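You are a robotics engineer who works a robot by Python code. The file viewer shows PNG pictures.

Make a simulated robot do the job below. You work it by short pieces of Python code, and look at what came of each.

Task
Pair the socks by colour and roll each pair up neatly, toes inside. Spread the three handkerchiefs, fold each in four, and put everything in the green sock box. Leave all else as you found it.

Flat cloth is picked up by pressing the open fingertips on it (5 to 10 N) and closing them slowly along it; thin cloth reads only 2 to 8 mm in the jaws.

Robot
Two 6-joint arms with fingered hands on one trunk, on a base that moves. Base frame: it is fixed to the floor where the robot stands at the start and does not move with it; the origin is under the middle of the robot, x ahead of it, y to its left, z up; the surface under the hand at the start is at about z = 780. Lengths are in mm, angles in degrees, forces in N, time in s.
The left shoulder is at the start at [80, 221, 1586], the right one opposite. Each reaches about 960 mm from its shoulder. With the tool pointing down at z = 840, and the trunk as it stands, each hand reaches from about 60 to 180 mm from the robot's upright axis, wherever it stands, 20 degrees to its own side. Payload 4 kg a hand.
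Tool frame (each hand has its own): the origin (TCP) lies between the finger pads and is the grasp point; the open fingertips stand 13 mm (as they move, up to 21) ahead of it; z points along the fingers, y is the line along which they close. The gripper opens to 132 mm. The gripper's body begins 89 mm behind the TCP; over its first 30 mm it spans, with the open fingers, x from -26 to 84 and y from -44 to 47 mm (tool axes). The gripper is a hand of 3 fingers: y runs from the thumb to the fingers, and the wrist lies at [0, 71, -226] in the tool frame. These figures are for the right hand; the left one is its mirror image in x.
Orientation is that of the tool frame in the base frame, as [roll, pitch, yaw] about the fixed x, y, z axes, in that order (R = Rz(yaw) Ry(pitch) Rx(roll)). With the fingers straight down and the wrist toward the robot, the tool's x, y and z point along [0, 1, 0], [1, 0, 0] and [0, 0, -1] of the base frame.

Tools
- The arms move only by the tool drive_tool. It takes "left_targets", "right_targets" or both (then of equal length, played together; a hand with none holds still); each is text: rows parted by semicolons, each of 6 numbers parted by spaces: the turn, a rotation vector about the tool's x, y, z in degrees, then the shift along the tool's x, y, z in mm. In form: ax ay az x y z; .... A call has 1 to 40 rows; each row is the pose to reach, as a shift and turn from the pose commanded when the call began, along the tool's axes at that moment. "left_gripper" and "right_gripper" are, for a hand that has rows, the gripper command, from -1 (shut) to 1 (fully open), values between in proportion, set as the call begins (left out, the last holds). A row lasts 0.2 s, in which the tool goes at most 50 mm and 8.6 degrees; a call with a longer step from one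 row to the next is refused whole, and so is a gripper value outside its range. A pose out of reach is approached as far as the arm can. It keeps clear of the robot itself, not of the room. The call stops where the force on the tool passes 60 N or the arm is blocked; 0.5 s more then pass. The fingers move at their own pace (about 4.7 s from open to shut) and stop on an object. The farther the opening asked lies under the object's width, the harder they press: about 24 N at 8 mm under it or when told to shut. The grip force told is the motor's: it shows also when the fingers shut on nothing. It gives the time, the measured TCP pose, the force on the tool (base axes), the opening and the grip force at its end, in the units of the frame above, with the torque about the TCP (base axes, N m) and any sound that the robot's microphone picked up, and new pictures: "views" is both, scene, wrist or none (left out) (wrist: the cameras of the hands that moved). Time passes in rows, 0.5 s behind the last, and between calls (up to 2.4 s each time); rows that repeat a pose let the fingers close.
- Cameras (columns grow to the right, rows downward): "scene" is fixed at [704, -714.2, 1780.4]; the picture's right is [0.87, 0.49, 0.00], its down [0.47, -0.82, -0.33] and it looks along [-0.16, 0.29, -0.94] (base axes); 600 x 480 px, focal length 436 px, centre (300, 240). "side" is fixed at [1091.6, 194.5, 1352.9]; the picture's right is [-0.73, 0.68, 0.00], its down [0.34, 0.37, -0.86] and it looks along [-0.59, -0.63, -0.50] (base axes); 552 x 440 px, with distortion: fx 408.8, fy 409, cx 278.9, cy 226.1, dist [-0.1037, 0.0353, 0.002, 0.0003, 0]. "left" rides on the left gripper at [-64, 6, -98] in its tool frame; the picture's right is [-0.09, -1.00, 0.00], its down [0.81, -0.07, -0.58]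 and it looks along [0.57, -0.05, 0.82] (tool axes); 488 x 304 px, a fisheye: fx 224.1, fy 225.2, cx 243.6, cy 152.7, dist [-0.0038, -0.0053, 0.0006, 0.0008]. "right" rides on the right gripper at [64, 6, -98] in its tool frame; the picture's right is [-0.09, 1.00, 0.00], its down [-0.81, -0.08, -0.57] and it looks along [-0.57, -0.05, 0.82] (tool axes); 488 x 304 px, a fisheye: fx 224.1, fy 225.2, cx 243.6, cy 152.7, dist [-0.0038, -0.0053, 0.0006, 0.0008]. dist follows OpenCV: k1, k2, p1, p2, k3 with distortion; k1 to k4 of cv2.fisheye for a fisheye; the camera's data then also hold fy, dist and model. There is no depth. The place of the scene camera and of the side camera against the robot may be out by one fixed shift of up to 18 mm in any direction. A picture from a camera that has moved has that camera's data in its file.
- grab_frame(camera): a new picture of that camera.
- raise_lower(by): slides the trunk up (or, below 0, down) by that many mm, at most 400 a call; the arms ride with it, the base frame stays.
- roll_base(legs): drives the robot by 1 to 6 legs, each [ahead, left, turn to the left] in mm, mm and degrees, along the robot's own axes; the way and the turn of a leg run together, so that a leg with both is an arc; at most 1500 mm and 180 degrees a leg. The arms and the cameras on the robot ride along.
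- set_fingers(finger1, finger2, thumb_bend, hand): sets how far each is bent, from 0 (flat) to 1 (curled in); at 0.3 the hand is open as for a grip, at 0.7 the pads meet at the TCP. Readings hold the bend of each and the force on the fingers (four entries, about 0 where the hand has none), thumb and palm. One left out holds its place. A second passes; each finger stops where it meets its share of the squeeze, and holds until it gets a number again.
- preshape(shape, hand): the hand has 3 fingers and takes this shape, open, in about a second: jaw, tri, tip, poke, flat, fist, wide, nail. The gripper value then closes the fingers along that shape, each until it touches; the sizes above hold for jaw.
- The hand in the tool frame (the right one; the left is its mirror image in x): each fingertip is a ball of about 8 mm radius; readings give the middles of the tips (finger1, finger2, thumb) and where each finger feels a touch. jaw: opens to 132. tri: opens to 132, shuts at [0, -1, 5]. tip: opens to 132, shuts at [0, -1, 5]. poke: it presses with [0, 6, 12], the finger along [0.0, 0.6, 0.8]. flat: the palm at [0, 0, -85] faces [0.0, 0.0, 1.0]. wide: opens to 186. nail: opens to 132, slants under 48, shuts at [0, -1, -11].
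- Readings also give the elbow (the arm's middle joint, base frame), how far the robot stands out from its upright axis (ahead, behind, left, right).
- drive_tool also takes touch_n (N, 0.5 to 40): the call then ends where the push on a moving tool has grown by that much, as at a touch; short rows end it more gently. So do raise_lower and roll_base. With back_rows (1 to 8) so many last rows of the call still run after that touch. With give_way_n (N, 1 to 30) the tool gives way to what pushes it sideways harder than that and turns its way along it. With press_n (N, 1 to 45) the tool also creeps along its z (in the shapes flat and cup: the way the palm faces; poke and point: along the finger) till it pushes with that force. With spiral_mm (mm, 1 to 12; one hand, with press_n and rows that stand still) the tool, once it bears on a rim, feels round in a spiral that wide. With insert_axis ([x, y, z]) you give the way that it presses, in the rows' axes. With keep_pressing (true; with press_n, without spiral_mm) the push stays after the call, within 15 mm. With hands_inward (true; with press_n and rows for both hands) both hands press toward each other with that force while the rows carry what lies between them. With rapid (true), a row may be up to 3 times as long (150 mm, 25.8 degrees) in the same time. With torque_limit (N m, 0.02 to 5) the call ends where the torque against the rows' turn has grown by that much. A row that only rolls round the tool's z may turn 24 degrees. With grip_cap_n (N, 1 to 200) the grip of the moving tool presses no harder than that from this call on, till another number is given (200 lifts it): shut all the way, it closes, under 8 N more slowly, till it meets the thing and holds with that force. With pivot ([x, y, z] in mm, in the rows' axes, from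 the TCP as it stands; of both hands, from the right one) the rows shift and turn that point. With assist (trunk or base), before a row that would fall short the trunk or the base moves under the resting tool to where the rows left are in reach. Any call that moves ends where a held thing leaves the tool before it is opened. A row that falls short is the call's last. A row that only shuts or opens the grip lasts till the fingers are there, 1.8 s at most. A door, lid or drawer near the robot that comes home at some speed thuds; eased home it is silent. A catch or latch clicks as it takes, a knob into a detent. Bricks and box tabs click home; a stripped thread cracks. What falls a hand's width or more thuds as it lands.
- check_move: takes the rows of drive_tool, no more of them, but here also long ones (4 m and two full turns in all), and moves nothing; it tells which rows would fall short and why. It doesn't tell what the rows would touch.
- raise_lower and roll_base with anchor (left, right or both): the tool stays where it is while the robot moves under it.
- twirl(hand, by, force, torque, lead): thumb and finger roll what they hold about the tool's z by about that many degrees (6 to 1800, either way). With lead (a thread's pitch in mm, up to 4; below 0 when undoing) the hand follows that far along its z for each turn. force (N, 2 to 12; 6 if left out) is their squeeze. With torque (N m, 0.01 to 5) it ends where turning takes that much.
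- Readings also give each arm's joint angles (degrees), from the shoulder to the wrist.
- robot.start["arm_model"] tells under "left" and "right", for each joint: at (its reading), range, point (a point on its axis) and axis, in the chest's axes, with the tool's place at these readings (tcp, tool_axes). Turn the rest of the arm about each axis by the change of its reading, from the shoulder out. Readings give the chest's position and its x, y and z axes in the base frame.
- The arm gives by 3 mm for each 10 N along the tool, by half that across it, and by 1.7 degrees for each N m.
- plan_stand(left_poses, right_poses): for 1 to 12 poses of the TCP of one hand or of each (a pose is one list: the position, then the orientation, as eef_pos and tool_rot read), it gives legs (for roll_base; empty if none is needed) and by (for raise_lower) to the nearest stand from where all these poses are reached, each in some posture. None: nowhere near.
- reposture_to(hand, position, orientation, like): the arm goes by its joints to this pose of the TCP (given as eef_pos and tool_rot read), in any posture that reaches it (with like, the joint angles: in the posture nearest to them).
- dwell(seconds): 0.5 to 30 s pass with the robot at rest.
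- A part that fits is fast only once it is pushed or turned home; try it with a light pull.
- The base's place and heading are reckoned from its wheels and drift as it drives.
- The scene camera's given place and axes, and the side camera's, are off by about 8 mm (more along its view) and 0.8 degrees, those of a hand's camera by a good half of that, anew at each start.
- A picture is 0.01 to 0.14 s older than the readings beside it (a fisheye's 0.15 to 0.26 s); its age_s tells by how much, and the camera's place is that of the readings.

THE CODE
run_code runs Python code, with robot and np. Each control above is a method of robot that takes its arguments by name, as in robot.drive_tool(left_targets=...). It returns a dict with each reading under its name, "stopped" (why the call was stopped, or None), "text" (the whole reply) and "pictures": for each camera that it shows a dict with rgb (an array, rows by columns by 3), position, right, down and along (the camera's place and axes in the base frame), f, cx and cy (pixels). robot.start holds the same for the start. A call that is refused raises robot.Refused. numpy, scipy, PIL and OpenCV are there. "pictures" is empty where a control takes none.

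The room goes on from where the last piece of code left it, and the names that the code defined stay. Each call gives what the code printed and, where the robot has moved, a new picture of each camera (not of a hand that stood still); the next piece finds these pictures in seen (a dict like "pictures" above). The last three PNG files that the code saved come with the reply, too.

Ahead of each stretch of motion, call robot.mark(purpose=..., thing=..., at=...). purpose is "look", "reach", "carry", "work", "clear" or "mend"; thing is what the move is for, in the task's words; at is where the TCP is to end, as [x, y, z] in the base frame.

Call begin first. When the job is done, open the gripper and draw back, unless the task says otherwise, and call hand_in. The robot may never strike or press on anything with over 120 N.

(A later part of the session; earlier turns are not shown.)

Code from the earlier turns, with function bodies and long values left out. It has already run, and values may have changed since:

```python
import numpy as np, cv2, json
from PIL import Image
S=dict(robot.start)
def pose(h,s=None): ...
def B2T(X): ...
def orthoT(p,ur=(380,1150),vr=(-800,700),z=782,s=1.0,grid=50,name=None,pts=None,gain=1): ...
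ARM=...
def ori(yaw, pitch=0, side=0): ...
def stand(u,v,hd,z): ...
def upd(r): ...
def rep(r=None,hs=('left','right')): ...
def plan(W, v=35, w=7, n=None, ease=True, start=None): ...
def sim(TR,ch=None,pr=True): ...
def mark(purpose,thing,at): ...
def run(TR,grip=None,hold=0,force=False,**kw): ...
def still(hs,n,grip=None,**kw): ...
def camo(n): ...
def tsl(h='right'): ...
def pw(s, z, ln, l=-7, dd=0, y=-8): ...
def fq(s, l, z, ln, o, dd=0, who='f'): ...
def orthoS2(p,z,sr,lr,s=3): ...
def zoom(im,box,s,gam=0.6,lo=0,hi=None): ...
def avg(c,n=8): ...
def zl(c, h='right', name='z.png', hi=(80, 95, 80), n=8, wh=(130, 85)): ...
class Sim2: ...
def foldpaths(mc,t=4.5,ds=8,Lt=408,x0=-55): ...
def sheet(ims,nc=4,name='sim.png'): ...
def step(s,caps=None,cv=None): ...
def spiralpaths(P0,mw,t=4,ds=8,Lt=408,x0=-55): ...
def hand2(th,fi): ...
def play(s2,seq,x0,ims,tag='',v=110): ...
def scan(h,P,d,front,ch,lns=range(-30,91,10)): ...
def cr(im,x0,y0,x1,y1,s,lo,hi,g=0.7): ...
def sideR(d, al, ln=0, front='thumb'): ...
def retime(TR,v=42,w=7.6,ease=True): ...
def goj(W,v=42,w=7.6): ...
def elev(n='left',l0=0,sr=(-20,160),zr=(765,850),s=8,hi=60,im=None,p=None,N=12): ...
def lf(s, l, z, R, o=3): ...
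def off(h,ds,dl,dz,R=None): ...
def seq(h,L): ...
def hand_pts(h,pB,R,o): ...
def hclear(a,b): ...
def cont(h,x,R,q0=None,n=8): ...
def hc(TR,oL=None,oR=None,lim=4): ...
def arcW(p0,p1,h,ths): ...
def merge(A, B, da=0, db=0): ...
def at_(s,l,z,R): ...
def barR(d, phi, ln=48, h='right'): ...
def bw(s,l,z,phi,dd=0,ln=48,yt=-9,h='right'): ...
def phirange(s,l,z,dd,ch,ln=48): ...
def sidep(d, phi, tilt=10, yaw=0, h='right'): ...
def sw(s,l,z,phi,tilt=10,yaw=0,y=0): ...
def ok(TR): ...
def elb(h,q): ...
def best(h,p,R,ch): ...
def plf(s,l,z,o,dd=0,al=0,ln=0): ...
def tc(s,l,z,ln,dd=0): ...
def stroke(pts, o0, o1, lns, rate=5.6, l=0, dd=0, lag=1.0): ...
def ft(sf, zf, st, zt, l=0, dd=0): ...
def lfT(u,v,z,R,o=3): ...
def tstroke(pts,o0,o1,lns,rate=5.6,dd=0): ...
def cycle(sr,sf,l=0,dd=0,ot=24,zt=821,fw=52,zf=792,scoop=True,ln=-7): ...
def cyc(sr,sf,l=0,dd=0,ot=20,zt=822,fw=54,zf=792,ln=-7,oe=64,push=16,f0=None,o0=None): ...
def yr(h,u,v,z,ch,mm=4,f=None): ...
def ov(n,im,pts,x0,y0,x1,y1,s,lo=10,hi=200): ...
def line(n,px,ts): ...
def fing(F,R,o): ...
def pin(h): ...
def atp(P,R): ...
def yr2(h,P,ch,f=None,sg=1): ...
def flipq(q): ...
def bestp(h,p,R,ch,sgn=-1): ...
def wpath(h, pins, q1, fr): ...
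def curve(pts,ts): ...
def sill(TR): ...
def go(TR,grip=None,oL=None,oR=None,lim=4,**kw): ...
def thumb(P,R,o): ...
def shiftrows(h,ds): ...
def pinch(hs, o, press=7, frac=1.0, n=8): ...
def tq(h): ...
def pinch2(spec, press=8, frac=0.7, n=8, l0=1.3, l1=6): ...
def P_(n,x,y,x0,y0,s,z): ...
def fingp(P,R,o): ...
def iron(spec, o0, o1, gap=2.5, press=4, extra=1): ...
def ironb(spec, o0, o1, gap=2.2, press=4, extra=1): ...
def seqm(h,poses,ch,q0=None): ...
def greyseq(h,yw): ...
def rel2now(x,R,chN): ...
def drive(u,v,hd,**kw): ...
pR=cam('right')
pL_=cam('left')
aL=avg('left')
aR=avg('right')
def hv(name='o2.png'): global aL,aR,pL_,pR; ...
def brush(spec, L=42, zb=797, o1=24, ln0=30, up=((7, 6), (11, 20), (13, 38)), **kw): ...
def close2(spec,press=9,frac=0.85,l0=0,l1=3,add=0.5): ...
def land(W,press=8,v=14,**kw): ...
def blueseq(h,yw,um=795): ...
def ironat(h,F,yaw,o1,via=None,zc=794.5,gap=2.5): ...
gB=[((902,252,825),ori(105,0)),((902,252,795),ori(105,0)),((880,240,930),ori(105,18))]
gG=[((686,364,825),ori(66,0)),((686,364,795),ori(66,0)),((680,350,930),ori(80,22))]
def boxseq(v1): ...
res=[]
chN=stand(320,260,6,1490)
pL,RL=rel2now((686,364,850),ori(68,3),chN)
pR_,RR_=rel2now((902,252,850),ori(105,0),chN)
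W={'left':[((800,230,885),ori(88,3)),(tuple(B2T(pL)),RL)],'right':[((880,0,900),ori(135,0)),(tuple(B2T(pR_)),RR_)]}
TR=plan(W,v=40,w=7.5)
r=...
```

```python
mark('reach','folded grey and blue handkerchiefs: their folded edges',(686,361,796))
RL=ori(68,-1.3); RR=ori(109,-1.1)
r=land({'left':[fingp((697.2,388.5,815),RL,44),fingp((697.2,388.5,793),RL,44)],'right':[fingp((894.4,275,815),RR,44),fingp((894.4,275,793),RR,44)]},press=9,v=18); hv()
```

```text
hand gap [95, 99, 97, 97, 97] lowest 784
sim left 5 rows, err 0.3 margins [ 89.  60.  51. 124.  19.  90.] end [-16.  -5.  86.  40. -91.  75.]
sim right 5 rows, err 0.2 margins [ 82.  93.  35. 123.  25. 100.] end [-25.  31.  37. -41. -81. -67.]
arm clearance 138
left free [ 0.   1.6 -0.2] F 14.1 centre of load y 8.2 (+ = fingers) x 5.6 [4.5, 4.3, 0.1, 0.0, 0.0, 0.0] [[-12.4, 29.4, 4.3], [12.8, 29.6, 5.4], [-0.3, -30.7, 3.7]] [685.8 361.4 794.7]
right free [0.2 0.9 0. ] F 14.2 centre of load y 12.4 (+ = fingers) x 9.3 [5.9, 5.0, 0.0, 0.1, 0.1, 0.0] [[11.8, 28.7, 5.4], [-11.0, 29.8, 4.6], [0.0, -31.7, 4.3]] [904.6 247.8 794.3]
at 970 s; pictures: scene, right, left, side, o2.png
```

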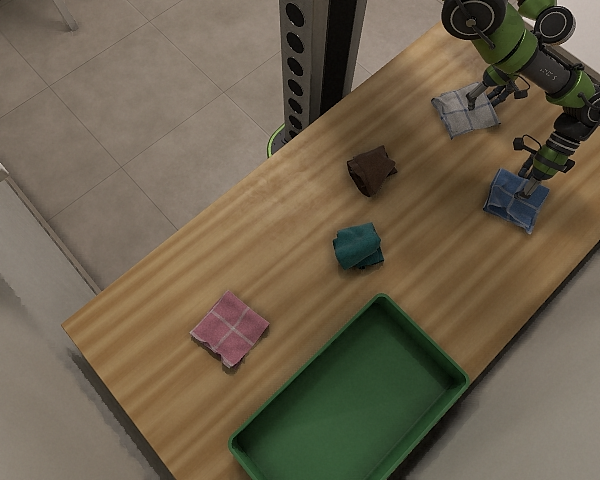

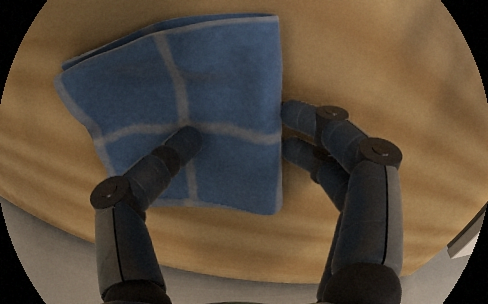

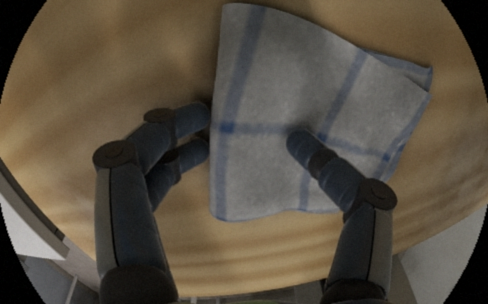

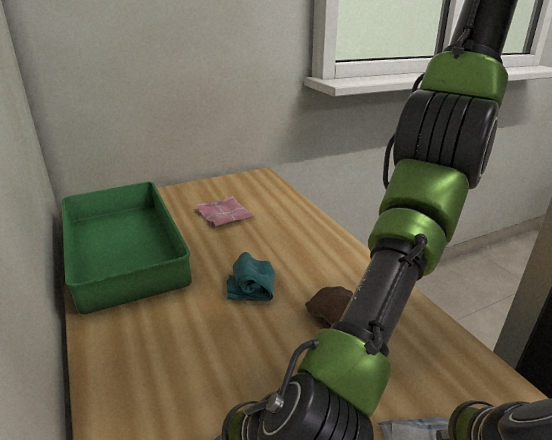

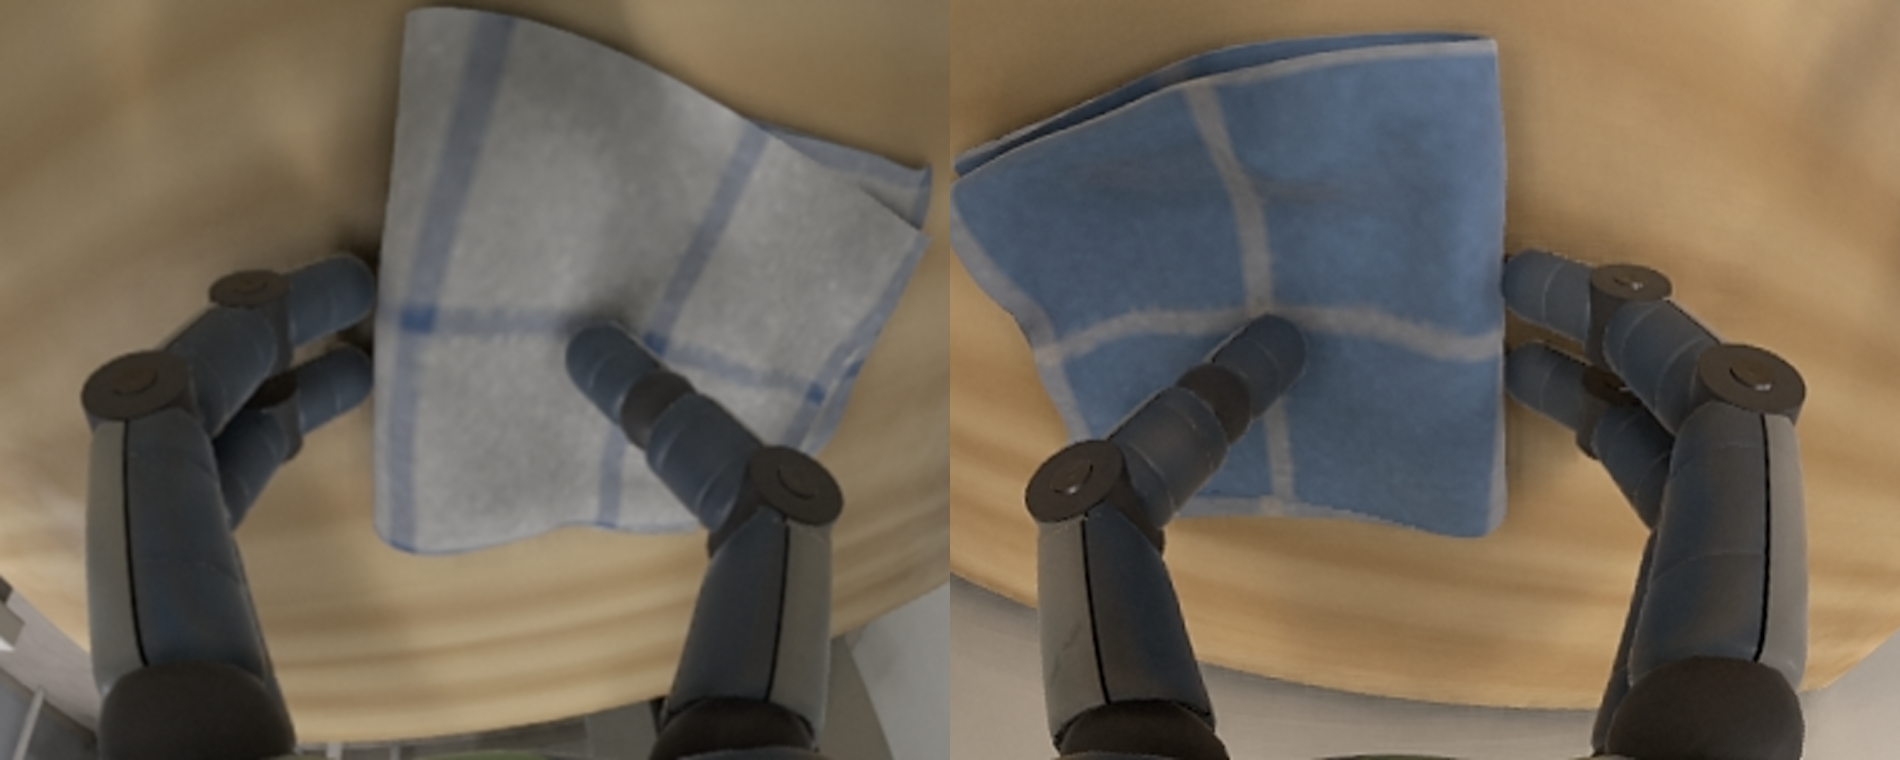

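```python
def close3(spec,press=9,frac=0.85,l1=3,add=0.3):
    TR={}; n=int(np.ceil(max(s[1] for s in spec.values())/5.6))+3
    for h,(yw,o,l0) in spec.items():
        p,R=pose(h); y=ori(yw)[:,1]; TR[h]=[]
        for i in range(n):
            oo=max(-2,o-5.6*(i+0.6)); sep=max(oo+16,14); ln=min(l1,np.degrees(np.arctan2(np.tan(np.radians(l0))*(o+16)+add*(1-max(oo,0)/o),sep)))
            TR[h].append((p-y*frac*(o-oo)/2,ori(yw,ln)))
    return run(TR,grip={h:0 for h in spec},press_n=press)
r=close3({'left':(68,44,-1.0),'right':(109,44,-0.7)}); rep(r)
if min(S['left_finger_force'],S['right_finger_force'])<15: r=still(['left','right'],2,grip={'left':0,'right':0}); print(S['left_finger_force'],S['right_finger_force'])
hv('o1.png'); PL,PR=pin('left'),pin('right'); print(PL,PR)
assert abs(PL[0]-678)<10 and abs(PL[1]-343)<10 and abs(PR[0]-911)<10 and abs(PR[1]-229)<10
def hd2(a): return np.array([np.cos(np.radians(a)),np.sin(np.radians(a)),0])
mark('carry','folded grey and blue handkerchiefs',(674,332,845))
W={'left':[atp(PL+[0,0,18],ori(68,1)),atp(PL-12*hd2(68)+[0,0,50],ori(68,6))],'right':[atp(PR+[0,0,18],ori(109,1)),atp(PR-12*hd2(109)+[0,0,50],ori(109,6))]}
r=go(plan(W,v=15)); rep(r); hv()
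```

```text
sim left 11 rows, err 0.0 margins [ 89.  62.  62. 122.  25.  96.] end [-18.  -4.  84.  42. -90.  76.]
sim right 11 rows, err 0.1 margins [ 83.  91.  31. 122.  37. 105.] end [-23.  32.  33. -42. -78. -67.]
arm clearance 146
  > left joints allow a turn about the tool's z of: [60.0, -80.0]
  > right joints allow a turn about the tool's z of: [10.0, -80.0]
left T [678.5 342.9 795. ] yaw 68 z [-0.02 -0.05 -1.  ] F [0.1 2.  4.7] open 0.0 grip 23.9 tips [[-11.7, 3.7, 5.7], [11.9, 3.3, 6.9], [-0.6, -12.2, 4.3]] ff [0.0, 0.8, 0.0, 0.1, 0.0, 0.0] q [-18.  -5.  85.  42. -90.  75.]
right T [912.1 229.8 794.7] yaw 109 z [ 0.01 -0.03 -1.  ] F [-1.4  2.5  9.1] open 1.7 grip 23.9 tips [[12.1, 2.8, 4.8], [-11.6, 4.0, 6.1], [-0.7, -14.9, 4.1]] ff [0.1, 4.0, 0.1, 0.0, 0.0, 0.1] q [-23.  31.  36. -42. -79. -67.]
t 972.7 chest [ 325.  260. 1490.] [385.0, 154.8, -10.8]
[678.38068666 342.68727623 790.50746867] [912.18560986 229.68037804 790.20198748]
hand gap [111, 113, 115, 118, 122, 124] lowest 785
sim left 6 rows, err 0.3 margins [ 81.  59.  50. 123.  24.  83.] end [-26.  -7.  97.  34. -91.  89.]
sim right 6 rows, err 0.1 margins [ 85.  90.  36. 123.  29.  91.] end [-18.  24.  57. -34. -86. -81.]
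arm clearance 155
  > left joints allow a turn about the tool's z of: [40.0, -70.0]
  > right joints allow a turn about the tool's z of: [80.0, -80.0]
left T [673.8 331.2 842.6] yaw 68 z [ 0.04  0.1  -0.99] F [-0.8  1.1 -0.9] open 0.0 grip 24.0 tips [[-12.0, 2.8, 5.0], [11.9, 3.3, 6.9], [-0.2, -10.5, 3.0]] ff [0.0, 0.0, 0.0, 0.0, 0.1, 0.1] q [-26.  -8.  98.  34. -91.  89.]
right T [914.9 216.1 841. ] yaw 109 z [-0.04  0.1  -0.99] F [-0.3  1.5 -0.4] open 1.3 grip 24.4 tips [[12.2, 4.3, 4.7], [-11.6, 4.0, 6.1], [-0.7, -14.9, 4.1]] ff [0.0, 0.1, 0.0, 0.0, 0.0, 0.0] q [-18.  23.  58. -34. -86. -81.]
t 976.3 chest [ 327.  260. 1490.] [385.0, 154.8, -10.8]
at 976 s; pictures: scene, right, left, side, o1.png, o2.png
```

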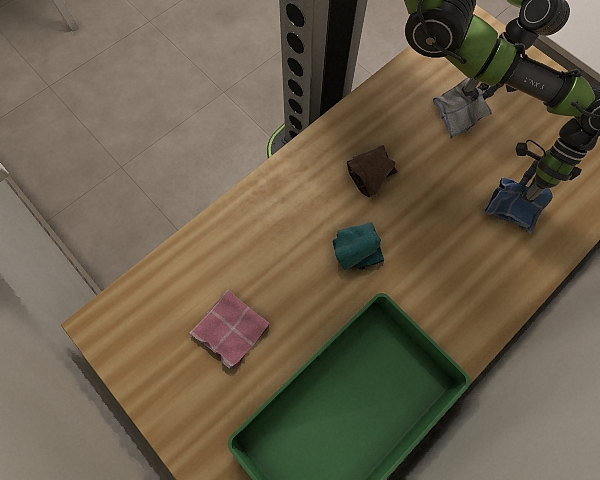

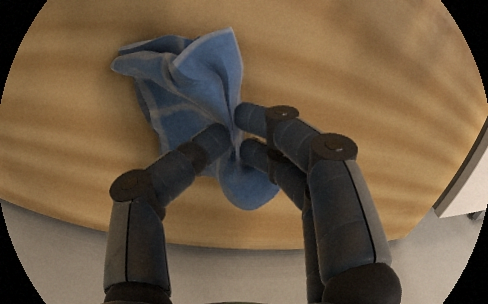

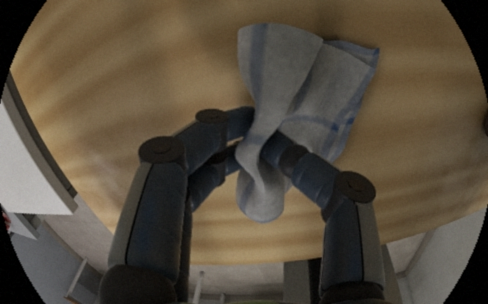

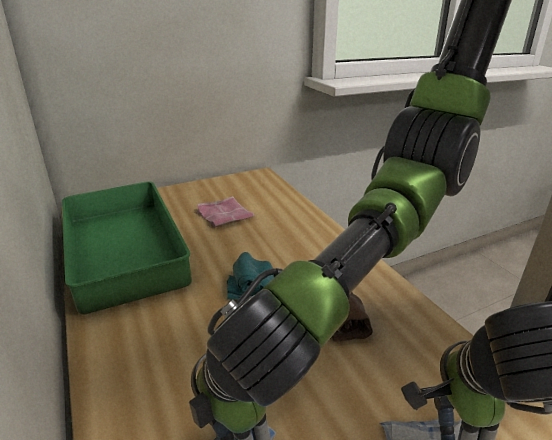

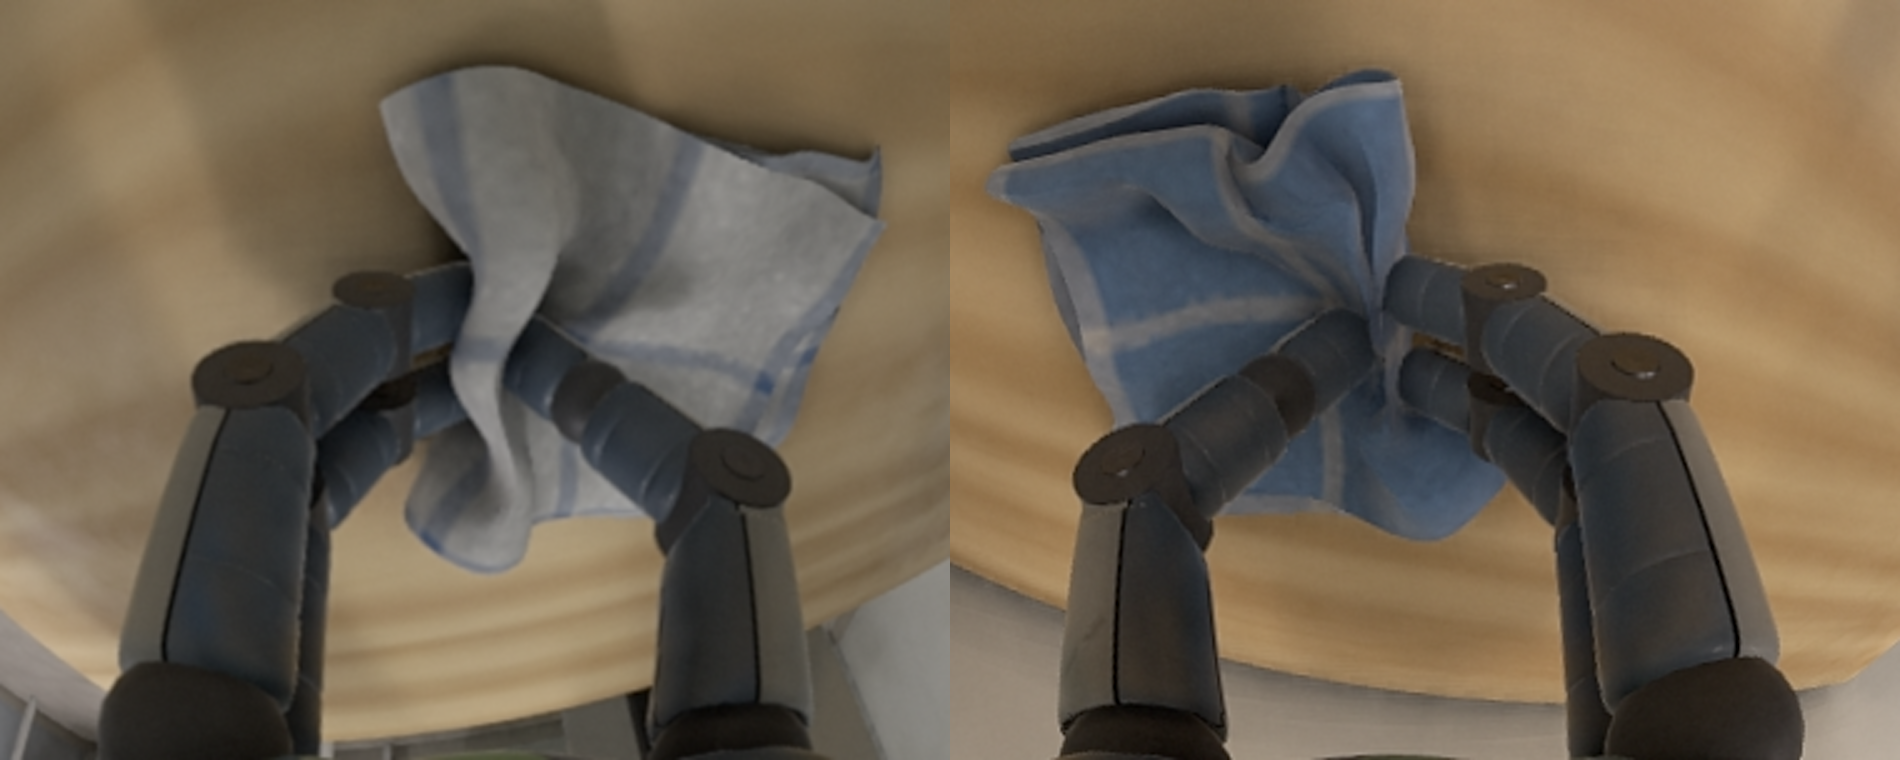

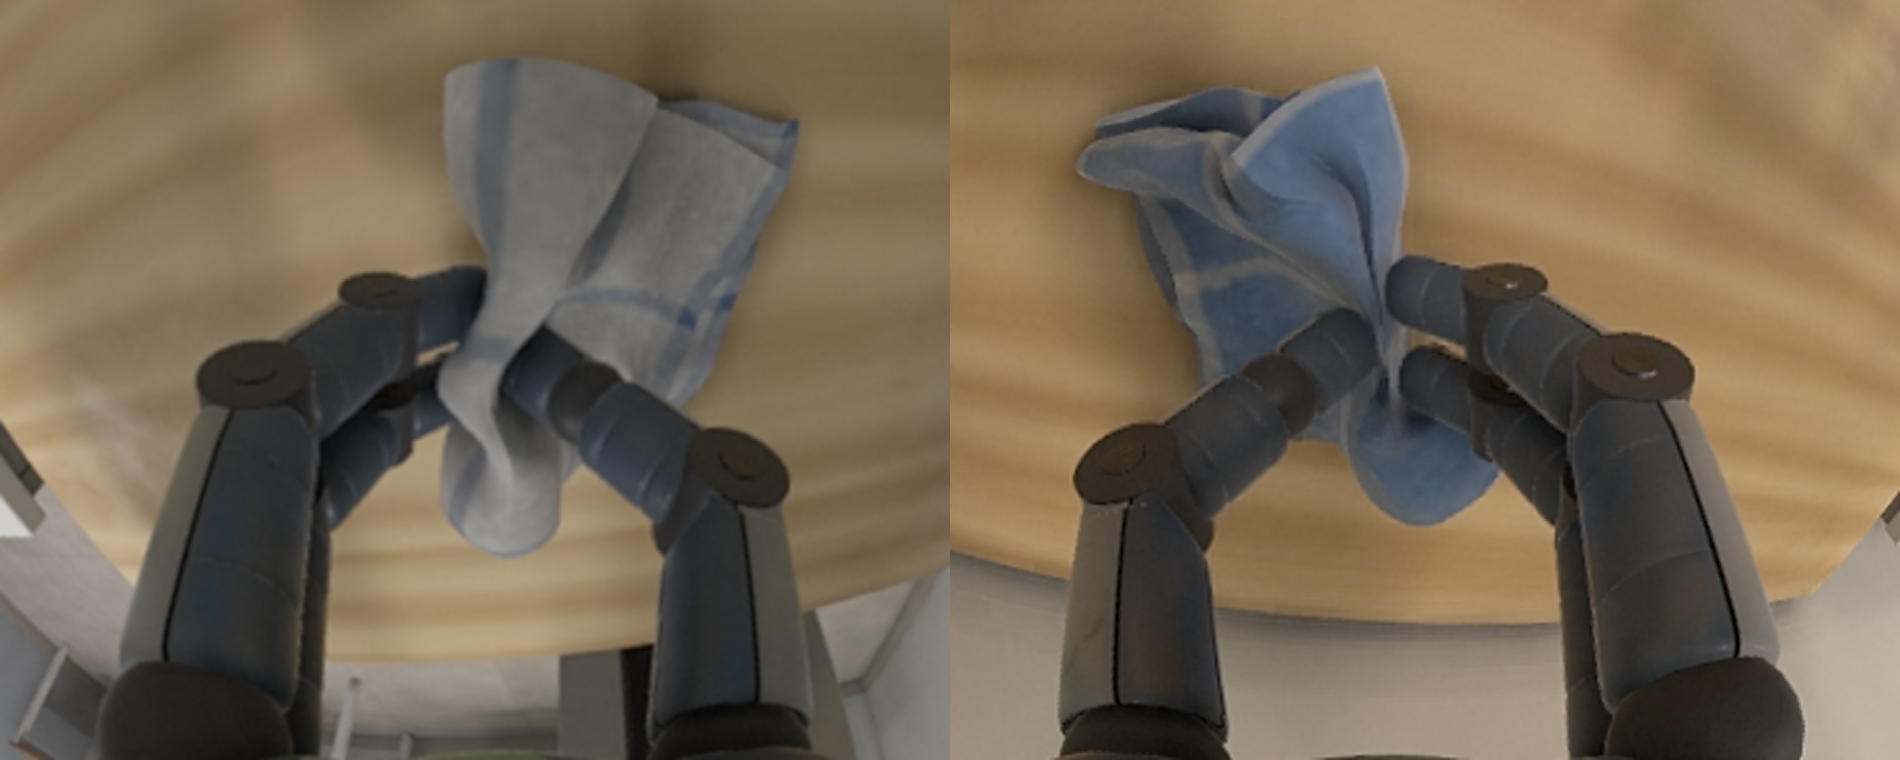

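```python
def boxseq(v1,yw=92):
    return [atp((974,v1+130,985),ori(yw,25)),atp((974,v1+100,885),ori(yw,15)),atp((974,v1+35,830),ori(yw,25)),atp((974,v1,806),ori(yw,30)),((974,v1+55,800),ori(yw,-4)),((974,v1+10,800),ori(yw,0))]
pk=[((680,-458,825),ori(97,0)),((680,-458,795),ori(97,0)),atp((700,-470,985),ori(95,30))]
res=[]
for bv in(-330,-370,-410):
    for hd in(-10,-5,0):
      for z in(1440,1410,1380):
        ch=stand(335,bv,hd,z); a=seqm('right',boxseq(-465),ch)[0]; b=seqm('left',boxseq(-465),ch)[0]; c=seqm('right',pk,ch)[0]; res.append((min(a+b),bv,hd,z,a,b,c))
for x in sorted(res,reverse=True)[:10]: print(x)
```

```text
(-222, -410, 0, 1380, [-1, 10, 19, 24, -213, 21], [6, 22, 30, -222, 39, 35], [-9, -5, -21])
(-223, -370, -5, 1380, [1, 12, 22, 27, -216, 21], [6, 22, 31, -223, 41, 38], [-5, -1, -20])
(-225, -330, -10, 1380, [3, 14, 25, 31, -219, 13], [6, 23, 31, -225, 43, 40], [-1, 3, -19])
(-228, -410, -5, 1380, [2, 14, 22, 28, -228, -203], [3, 20, 33, 11, 37, 41], [-8, -4, -21])
(-229, -370, -10, 1380, [4, 16, 25, 31, -229, -214], [3, 20, 33, 9, 39, 43], [-4, 0, -19])
(-236, -370, -5, 1410, [4, 17, 27, 33, -227, -210], [10, 27, 20, -236, 37, 29], [-1, 3, -15])
(-236, -410, 0, 1410, [3, 15, 25, 30, -226, 2], [10, 26, 18, -236, 33, 25], [-5, -1, -16])
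(-239, -330, -10, 1410, [7, 20, 30, 23, -230, -215], [10, 28, 20, -239, 40, 31], [3, 7, -13])
(-239, -370, 0, 1380, [-2, 9, 19, 24, 16, 20], [8, 25, 14, -239, 37, 27], [-6, -2, -20])
(-242, -330, -5, 1380, [-1, 11, 21, 27, 9, 23], [8, 26, 14, -242, 40, 30], [-1, 3, -19])
at 976 s; pictures: none, as the robot has not moved
```

```python
def boxseq(v1,yw=92,u=950):
    return [atp((u,v1+130,985),ori(yw,28)),atp((u,v1+100,885),ori(yw,15)),atp((u,v1+35,830),ori(yw,20)),atp((u,v1,806),ori(yw,24)),((u,v1+55,800),ori(yw,-4)),((u,v1+10,800),ori(yw,0))]
res=[]
for bv in(-300,-340,-380):
    for hd in(-10,-5,0):
      for z in(1440,1415,1390):
        ch=stand(335,bv,hd,z); a=seqm('right',boxseq(-462,94),ch)[0]; b=seqm('left',boxseq(-462),ch)[0]; res.append((min(a+b),bv,hd,z,a,b))
for x in sorted(res,reverse=True)[:10]: print(x)
for z in(1400,1440,1480):
    ch=stand(335,-350,-6,z); print(z,seqm('right',pk,ch)[0],seqm('right',[((680,-458,825),ori(97,0)),atp((760,-470,900),ori(97,25)),atp((860,-400,985),ori(95,30))],ch)[0])
```

```text
(0, -380, -5, 1390, [0, 11, 19, 24, 0, 22], [3, 21, 34, 27, 39, 43])
(-3, -380, 0, 1390, [-3, 8, 17, 22, 19, 18], [6, 23, 37, 2, 41, 38])
(-203, -340, -5, 1390, [-1, 10, 19, 25, 22, 21], [6, 24, 38, -203, 43, 40])
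(-203, -340, -10, 1390, [2, 13, 22, 27, -203, 25], [4, 22, 35, 26, 41, 45])
(-206, -300, -10, 1390, [1, 12, 22, 28, 21, 25], [6, 25, 37, -206, 45, 41])
(-216, -380, -5, 1415, [3, 14, 24, 29, -216, 20], [7, 24, 39, 15, 43, 40])
(-219, -340, -10, 1415, [5, 17, 27, 33, -219, 14], [7, 25, 39, 12, 45, 42])
(-219, -380, -10, 1390, [3, 14, 23, 28, -219, 16], [1, 19, 31, 38, 38, 41])
(-220, -380, 0, 1415, [1, 11, 21, 26, 11, 23], [9, 27, 31, -220, 39, 31])
(-222, -340, -5, 1415, [2, 14, 23, 29, 5, 26], [9, 27, 31, -222, 42, 33])
1400 [0, 4, -16] [0, 0, -8]
1440 [5, 9, -8] [5, 6, -2]
1480 [10, 14, -1] [10, 13, 4]
at 976 s; pictures: none, as the robot has not moved
```

```python
chF=stand(335,-370,-4,1375); chN=stand(335,-370,-4,1490)
fR=atp((950,-335,975),ori(95,36)); fL=atp((850,-70,960),ori(95,30))
print(seqm('right',[fR]+boxseq(-462,94)[1:],chF),seqm('left',[fL,atp((950,-335,975),ori(92,33))]+boxseq(-462)[1:],chF)[0])
pR_,RR_=rel2now(np.array(fR[0])+[0,0,115],fR[1],chN); pL,RL=rel2now(np.array(fL[0])+[0,0,115],fL[1],chN); print(B2T(pL),B2T(pR_))
PL,PR=pin('left'),pin('right')
W={'left':[atp(PL-25*hd2(68)+[0,0,50],ori(72,14)),atp(PL+[0,10,120],ori(85,24)),(tuple(B2T(pL)),RL)],'right':[atp(PR-25*hd2(109)+[0,0,50],ori(108,14)),atp(PR+[8,0,120],ori(107,24)),(tuple(B2T(pR_)),RR_)]}
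TR=plan(W,v=28,w=6); hc(TR); print(sim(TR),ok(TR))
```

```text
([1, 8, 16, 21, 19, 18], [array([ -22.,   38.,   76.,   -4., -114.,  -79.]), array([ -28.,   38.,   62.,  -25., -107.,  -76.]), array([-20.,  32.,  63., -20., -99., -81.]), array([-15.,  30.,  62., -16., -94., -84.]), array([-31.,  43.,  34., -40., -96., -65.]), array([-25.,  36.,  49., -38., -97., -73.])]) [-11, 3, 20, 33, 26, 39, 43]
[ 781.80012684  642.77523101 1077.74554487] [ 926.58669071  398.90859786 1092.28029276]
hand gap [130, 139, 146, 148, 150, 151, 149, 146, 143, 142, 140, 140, 141, 143, 147, 146, 144, 143, 144, 146] lowest 836
sim left 20 rows, err 63.0 margins [ 69.  58.  23. 132.   0.  52.] end [   8.   15.  112.   12. -115.   98.]
sim right 20 rows, err 5.0 margins [ 85.  86.  59. 132.   0.  77.] end [ -22.   38.   76.   -4. -114.  -79.]
arm clearance 173
left hand would fall short: row 11, 12, 13, 14, 15, 16, 17, 18, 19, 20 (row 11: joint 5 at its end (1 is at the shoulder); short by 7.0 mm and 0.0 degrees; no clear posture reaches the last pose from here; it does with the base -141.0 mm ahead and 141.0 to the left; it does with the tool turned by [21.0, -19.0, -11.0] degrees about the base axes; with assist the robot looks for a place from which the rows are in reach)
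right hand would fall short: row 15, 16, 17 (row 15: joint 5 at its end (1 is at the shoulder); short by 9.0 mm and 0.0 degrees; another posture of the arm reaches the last pose; with assist the robot looks for a place from which the rows are in reach)
left fingertips at the last pose, as now bent (base frame): [[945.0, 396.0, 1075.0], [922.0, 397.0, 1074.0], [933.0, 383.0, 1069.0]]
right fingertips at the last pose, as now bent (base frame): [[989.0, 123.0, 1090.0], [1013.0, 123.0, 1090.0], [1001.0, 107.0, 1080.0]]
False False
at 976 s; pictures: scene, side
```

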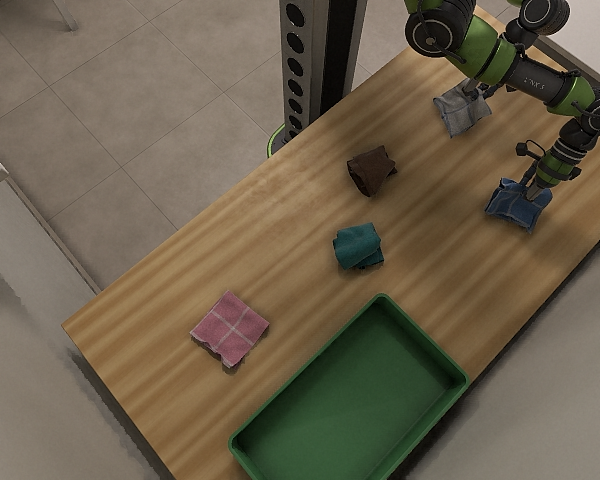

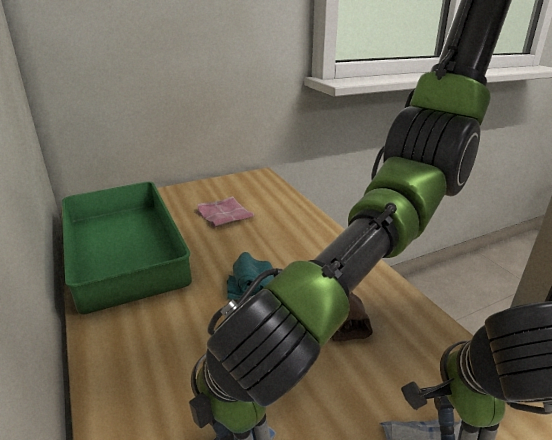

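```python
import inspect
rep()
from PIL import Image
a=robot.grab_frame(camera='scene'); b=robot.grab_frame(camera='side')
print(a.keys())
```

```text
left T [673.8 331.2 842.6] yaw 68 z [ 0.04  0.1  -0.99] F [-0.8  1.1 -0.9] open 0.0 grip 24.0 tips [[-12.0, 2.8, 5.0], [11.9, 3.3, 6.9], [-0.2, -10.5, 3.0]] ff [0.0, 0.0, 0.0, 0.0, 0.1, 0.1] q [-26.  -8.  98.  34. -91.  89.]
right T [914.9 216.1 841. ] yaw 109 z [-0.04  0.1  -0.99] F [-0.3  1.5 -0.4] open 1.3 grip 24.4 tips [[12.2, 4.3, 4.7], [-11.6, 4.0, 6.1], [-0.7, -14.9, 4.1]] ff [0.0, 0.1, 0.0, 0.0, 0.0, 0.0] q [-18.  23.  58. -34. -86. -81.]
t 976.3 chest [ 327.  260. 1490.] [385.0, 154.8, -10.8]
dict_keys(['stopped', 'text', 'taken', 'pictures'])
at 976 s; pictures: none, as the robot has not moved
```

```python
def sv(name='o1.png'):
    A=avg('scene',4); B=avg('side',4)
    A=cv2.resize(A.astype(np.float32),None,fx=1.83,fy=1.83,interpolation=cv2.INTER_CUBIC); B=cv2.resize(B.astype(np.float32),None,fx=2,fy=2,interpolation=cv2.INTER_CUBIC)
    H=min(A.shape[0],B.shape[0]); Image.fromarray(np.clip(np.concatenate([A[:H],B[:H]],1),0,255).astype(np.uint8)).save(name)
sv(); hv()
print(ARM['left']['rng'],ARM['right']['rng'])
```

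```text
[[-107.  107.]
 [ -66.  124.]
 [   2.  147.]
 [-164.  164.]
 [-115.  115.]
 [-172.  172.]] [[-107.  107.]
 [ -66.  124.]
 [   2.  147.]
 [-164.  164.]
 [-115.  115.]
 [-172.  172.]]
at 976 s; pictures: o2.png
```

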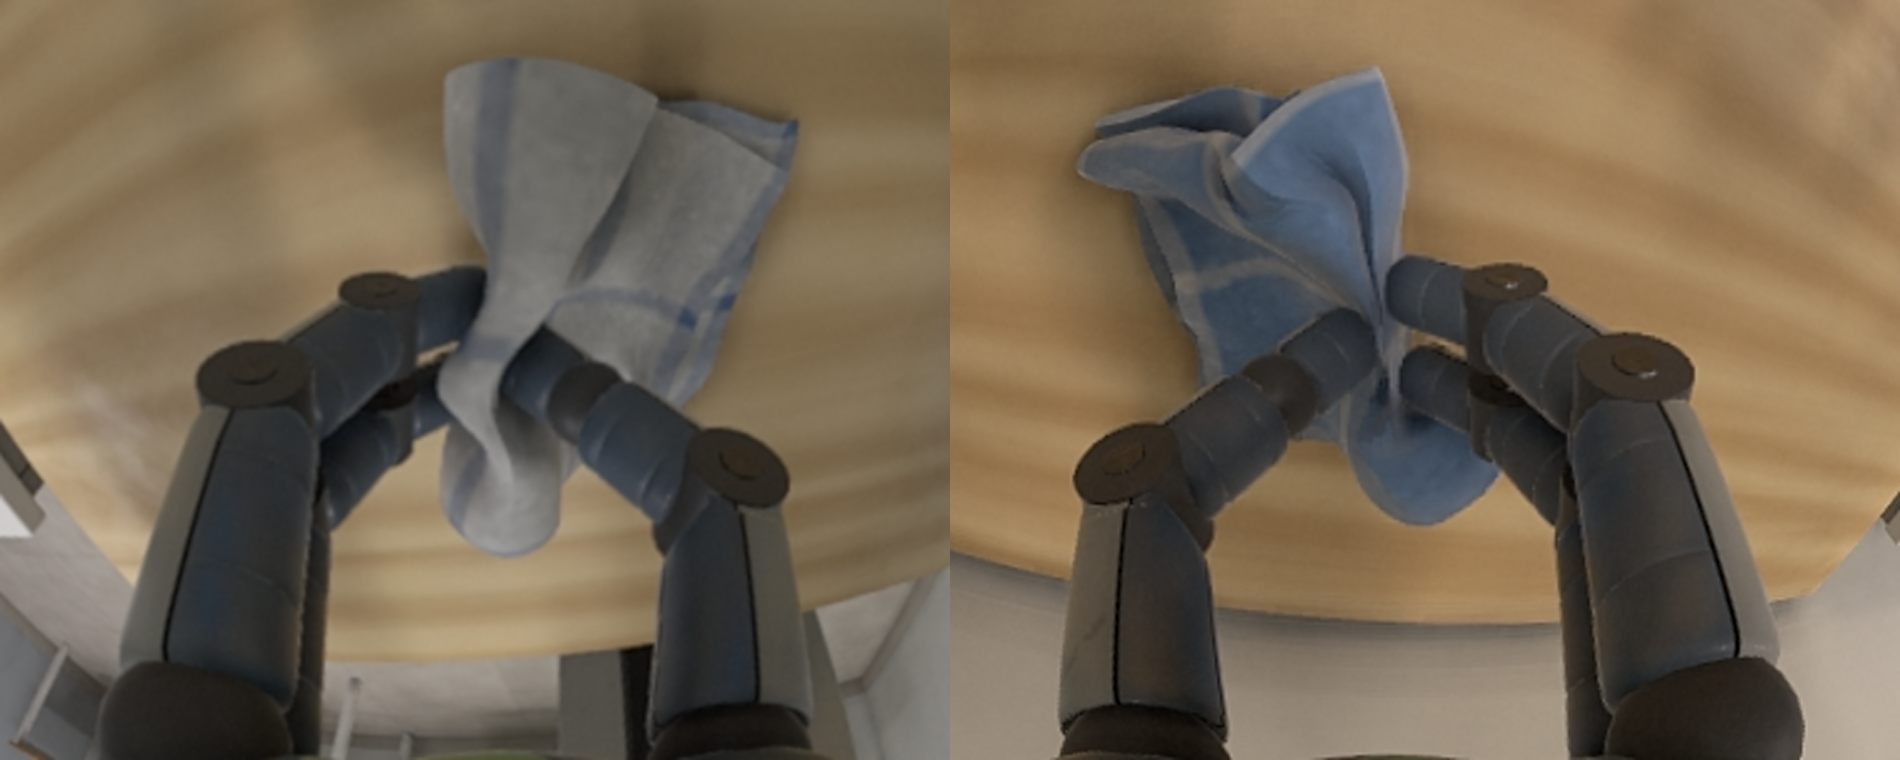

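View o1.png

```text
The path o1.png is not an absolute path, it should start with `/`. Maybe you meant /o1.png?
```

```python
sv('o3.png'); import os; print(os.getcwd())
```

```text
/workdir/runs/start0
at 976 s; pictures: none, as the robot has not moved
```

View /workdir/runs/start0/o3.png

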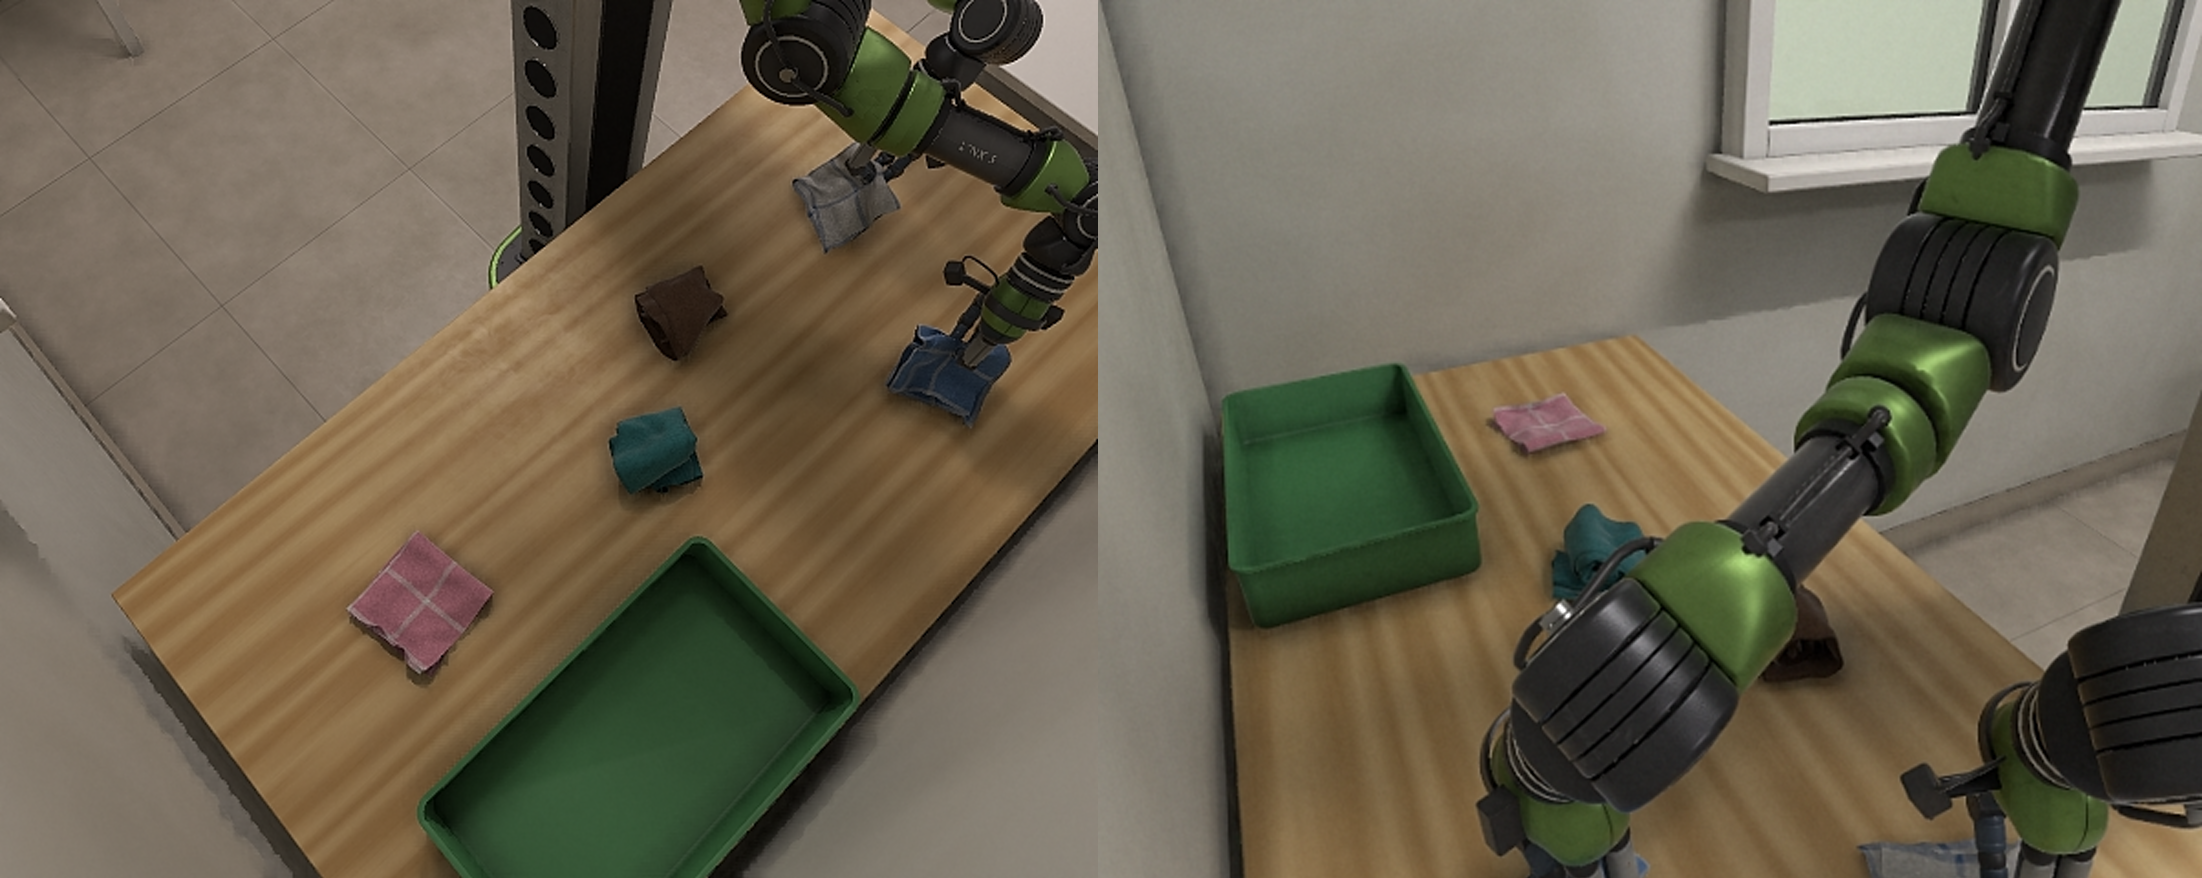

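```python
print({k:S[k] for k in S if 'trunk' in k or 'stands' in k})
for z in (1375,1400,1425,1450,1490):
    for (v,hd) in ((-370,-4),(-330,-4)):
        ch=stand(335,v,hd,z)
        for h in ('right','left'):
            ms,qs=seqm(h,boxseq(-462,93),ch); print(z,v,h,ms,qs[0],qs[3])
```

```text
{'trunk travel left (down, up)': [-743.0, 97.0], 'stands out': [630.0, 290.0, 320.0, 310.0]}
1375 -370 right [-3, 7, 16, 21, 19, 18] [ -25.   40.   75.  -13. -118.  -77.] [-15.  30.  62. -16. -94. -83.]
1375 -370 left [3, 20, 33, 26, 39, 43] [ -19.   36.   82.   12. -112.  121.] [-29.  45.  36.  14. -72. 123.]
1375 -330 right [-4, 7, 16, 21, 17, 18] [ -22.   38.   79.  -13. -119.  -82.] [-11.  29.  64. -16. -94. -87.]
1375 -330 left [5, 23, 37, -208, 43, 41] [ -23.   38.   77.   11. -110.  124.] [-32.  57.  13.  14. -60. 123.]
1400 -370 right [0, 11, 20, 25, 2, 22] [ -25.   39.   73.  -12. -115.  -77.] [-15.  31.  57. -16. -90. -82.]
1400 -370 left [6, 24, 38, 13, 43, 41] [ -19.   35.   80.   11. -109.  120.] [-29.  49.  23.  14. -64. 120.]
1400 -330 right [-1, 10, 20, 26, 22, 22] [ -22.   36.   77.  -13. -116.  -81.] [-11.  29.  59. -16. -89. -86.]
1400 -330 left [9, 27, 30, -223, 43, 34] [ -23.   37.   75.   11. -106.  123.] [-32.  56.  10.  14. -57. 122.]
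1425 -370 right [4, 15, 24, 30, -216, 20] [ -25.   38.   70.  -12. -111.  -76.] [-15.  32.  51. -16. -85. -81.]
1425 -370 left [9, 28, 34, -212, 42, 34] [ -19.   33.   78.   11. -106.  120.] [-29.  57.   3.  16. -51. 117.]
1425 -330 right [3, 14, 24, 30, 5, 27] [ -22.   35.   74.  -12. -112.  -80.] [-11.  30.  53. -16. -85. -85.]
1425 -330 left [12, 31, 21, -235, 36, 24] [ -23.   36.   73.   11. -103.  123.] [-32.  55.  10.  14. -55. 122.]
1450 -370 right [7, 19, 29, 33, -228, -205] [ -25.   37.   67.  -12. -108.  -75.] [-15.  34.  43. -16. -79. -79.]
1450 -370 left [13, 31, 25, -229, 34, 24] [ -19.   32.   75.   11. -102.  119.] [-29.  52.  10.  15. -53. 118.]
1450 -330 right [6, 18, 29, 36, -217, 16] [ -22.   34.   72.  -12. -109.  -79.] [-11.  32.  46. -16. -79. -83.]
1450 -330 left [16, 35, -203, -247, 27, 4] [-23.  35.  70.  11. -99. 122.] [-32.  53.  10.  14. -53. 121.]
1490 -370 right [13, 27, 20, 11, -254, -230] [ -25.   36.   62.  -12. -102.  -74.] [-15.  42.  21. -17. -66. -75.]
1490 -370 left [19, 38, -216, -251, 10, -213] [-19.  31.  70.  11. -96. 118.] [-29.  49.  10.  15. -50. 117.]
1490 -330 right [12, 26, 27, 18, -241, -225] [ -22.   34.   66.  -12. -103.  -78.] [-11.  38.  28. -17. -68. -80.]
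1490 -330 left [22, 41, -232, -268, -215, -232] [-23.  34.  65.  10. -93. 121.] [-32.  50.  10.  14. -50. 121.]
at 976 s; pictures: none, as the robot has not moved
```

```python
for z in (1400,1425,1450,1490):
    for (u,v,hd) in ((333,-300,6),(333,-260,3),(335,-215,-4)):
        ch=stand(u,v,hd,z); ms,qs=seqm('right',boxseq(-462,92),ch); print(z,v,hd,ms,qs[0],qs[3])
W={'left':[atp((690,340,905),ori(76,10)),atp((795,480,985),ori(88,20))],'right':[atp((922,215,905),ori(102,12)),atp((944,222,985),ori(92,20))]}
TR=plan(W,v=28); print(sim(TR),sill(TR)); hc(TR); print(ok(TR))
```

```text
1400 -300 6 [-5, 6, 17, 22, 16, 19] [  -8.   29.   89.  -14. -120.  -84.] [  4.  22.  71. -16. -93. -91.]
1400 -260 3 [-4, 8, 19, 24, 19, 22] [  -7.   30.   88.  -14. -119.  -88.] [  5.  24.  68. -16. -91. -94.]
1400 -215 -4 [-1, 11, 22, 28, 23, 26] [ -10.   33.   83.  -13. -116.  -92.] [  1.  29.  59. -16. -87. -97.]
1425 -300 6 [-2, 10, 21, 27, 20, 23] [  -8.   28.   87.  -13. -117.  -83.] [  4.  22.  66. -16. -88. -89.]
1425 -260 3 [-1, 12, 23, 29, 23, 25] [  -7.   28.   86.  -13. -116.  -87.] [  5.  24.  63. -16. -86. -93.]
1425 -215 -4 [2, 15, 27, 33, 27, 30] [ -10.   31.   81.  -13. -113.  -91.] [  1.  30.  54. -16. -82. -95.]
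1450 -300 6 [2, 13, 25, 31, 25, 27] [  -8.   27.   84.  -13. -113.  -83.] [  4.  23.  60. -16. -84. -88.]
1450 -260 3 [3, 15, 27, 33, 27, 29] [  -7.   27.   84.  -13. -112.  -86.] [  5.  25.  57. -16. -82. -91.]
1450 -215 -4 [6, 19, 31, -32, 23, 31] [ -10.   30.   79.  -13. -109.  -90.] [  1.  64. -22. -24. -43. -80.]
1490 -300 6 [8, 20, 32, 39, 0, 26] [  -8.   25.   80.  -12. -107.  -81.] [  4.  26.  49. -16. -76. -86.]
1490 -260 3 [9, 22, 35, -30, 1, 24] [  -7.   26.   79.  -12. -106.  -85.] [  5.  60. -20. -25. -41. -75.]
1490 -215 -4 [11, 25, 33, 19, -219, -202] [ -10.   29.   74.  -12. -104.  -88.] [  1.  37.  29. -17. -65. -90.]
sim left 12 rows, err 0.2 margins [ 80.  59.  35. 131.   3.  67.] end [  -9.    7.  106.   22. -112.   99.]
sim right 12 rows, err 0.3 margins [ 90.  89.  59. 131.   5.  88.] end [ -11.   27.   79.  -20. -110.  -81.]
arm clearance 168
True 746
hand gap [125, 127, 127, 127, 128, 132, 136, 139, 147, 159, 168, 174] lowest 838
True
at 976 s; pictures: scene, side
```

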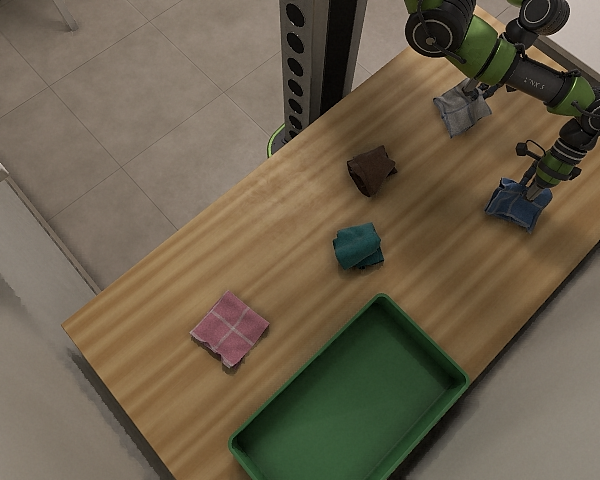

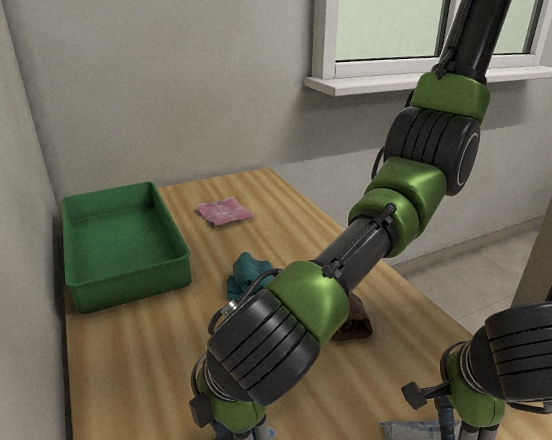

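```python
W={'left':[atp((690,338,900),ori(76,10)),atp((800,480,970),ori(88,20))],'right':[atp((922,215,905),ori(102,12)),atp((944,222,985),ori(92,20))]}
mark('carry','blue and grey handkerchiefs',(944,222,985))
r=go(plan(W,v=24)); rep(r); hv()
def sv(name='o1.png'):
    A=avg('scene',4); B=avg('side',4)
    A=cv2.resize(A.astype(np.float32),None,fx=1.6,fy=1.6,interpolation=cv2.INTER_CUBIC); B=cv2.resize(B.astype(np.float32),None,fx=1.75,fy=1.75,interpolation=cv2.INTER_CUBIC)
    H=min(A.shape[0],B.shape[0]); Image.fromarray(np.clip(np.concatenate([A[:H],B[:H]],1),0,255).astype(np.uint8)).save(name)
sv()
```

```text
hand gap [125, 126, 127, 126, 125, 126, 129, 130, 132, 137, 145, 157, 169, 174] lowest 836
sim left 14 rows, err 0.3 margins [ 80.  59.  37. 131.   6.  67.] end [  -9.    8.  104.   21. -109.   98.]
sim right 14 rows, err 0.2 margins [ 90.  89.  58. 131.   5.  88.] end [ -11.   27.   79.  -20. -110.  -81.]
arm clearance 167
  > left joints allow a turn about the tool's z of: [10.0, -80.0]
  > right joints allow a turn about the tool's z of: [10.0, -90.0]
left T [800.6 478.2 974. ] yaw 88 z [ 0.01  0.34 -0.94] F [-1.7  0.7 -0.6] open 0.0 grip 24.5 tips [[-12.0, 2.8, 5.0], [11.9, 3.3, 6.9], [-0.2, -10.5, 3.0]] ff [0.0, 0.1, 0.0, 0.0, 0.1, 0.0] q [  -9.    7.  104.   21. -110.   98.]
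right T [943.2 220.5 989.3] yaw 92 z [-0.01  0.34 -0.94] F [-0.4  0.6 -1.2] open 1.7 grip 24.2 tips [[12.2, 4.3, 4.7], [-11.8, 4.8, 6.2], [0.1, -14.4, 2.2]] ff [0.1, 0.0, 0.0, 0.0, 0.0, 0.0] q [ -11.   26.   80.  -21. -110.  -81.]
t 979.9 chest [ 328.  260. 1490.] [385.0, 154.8, -10.8]
at 980 s; pictures: scene, right, left, side, o2.png, o1.png
```

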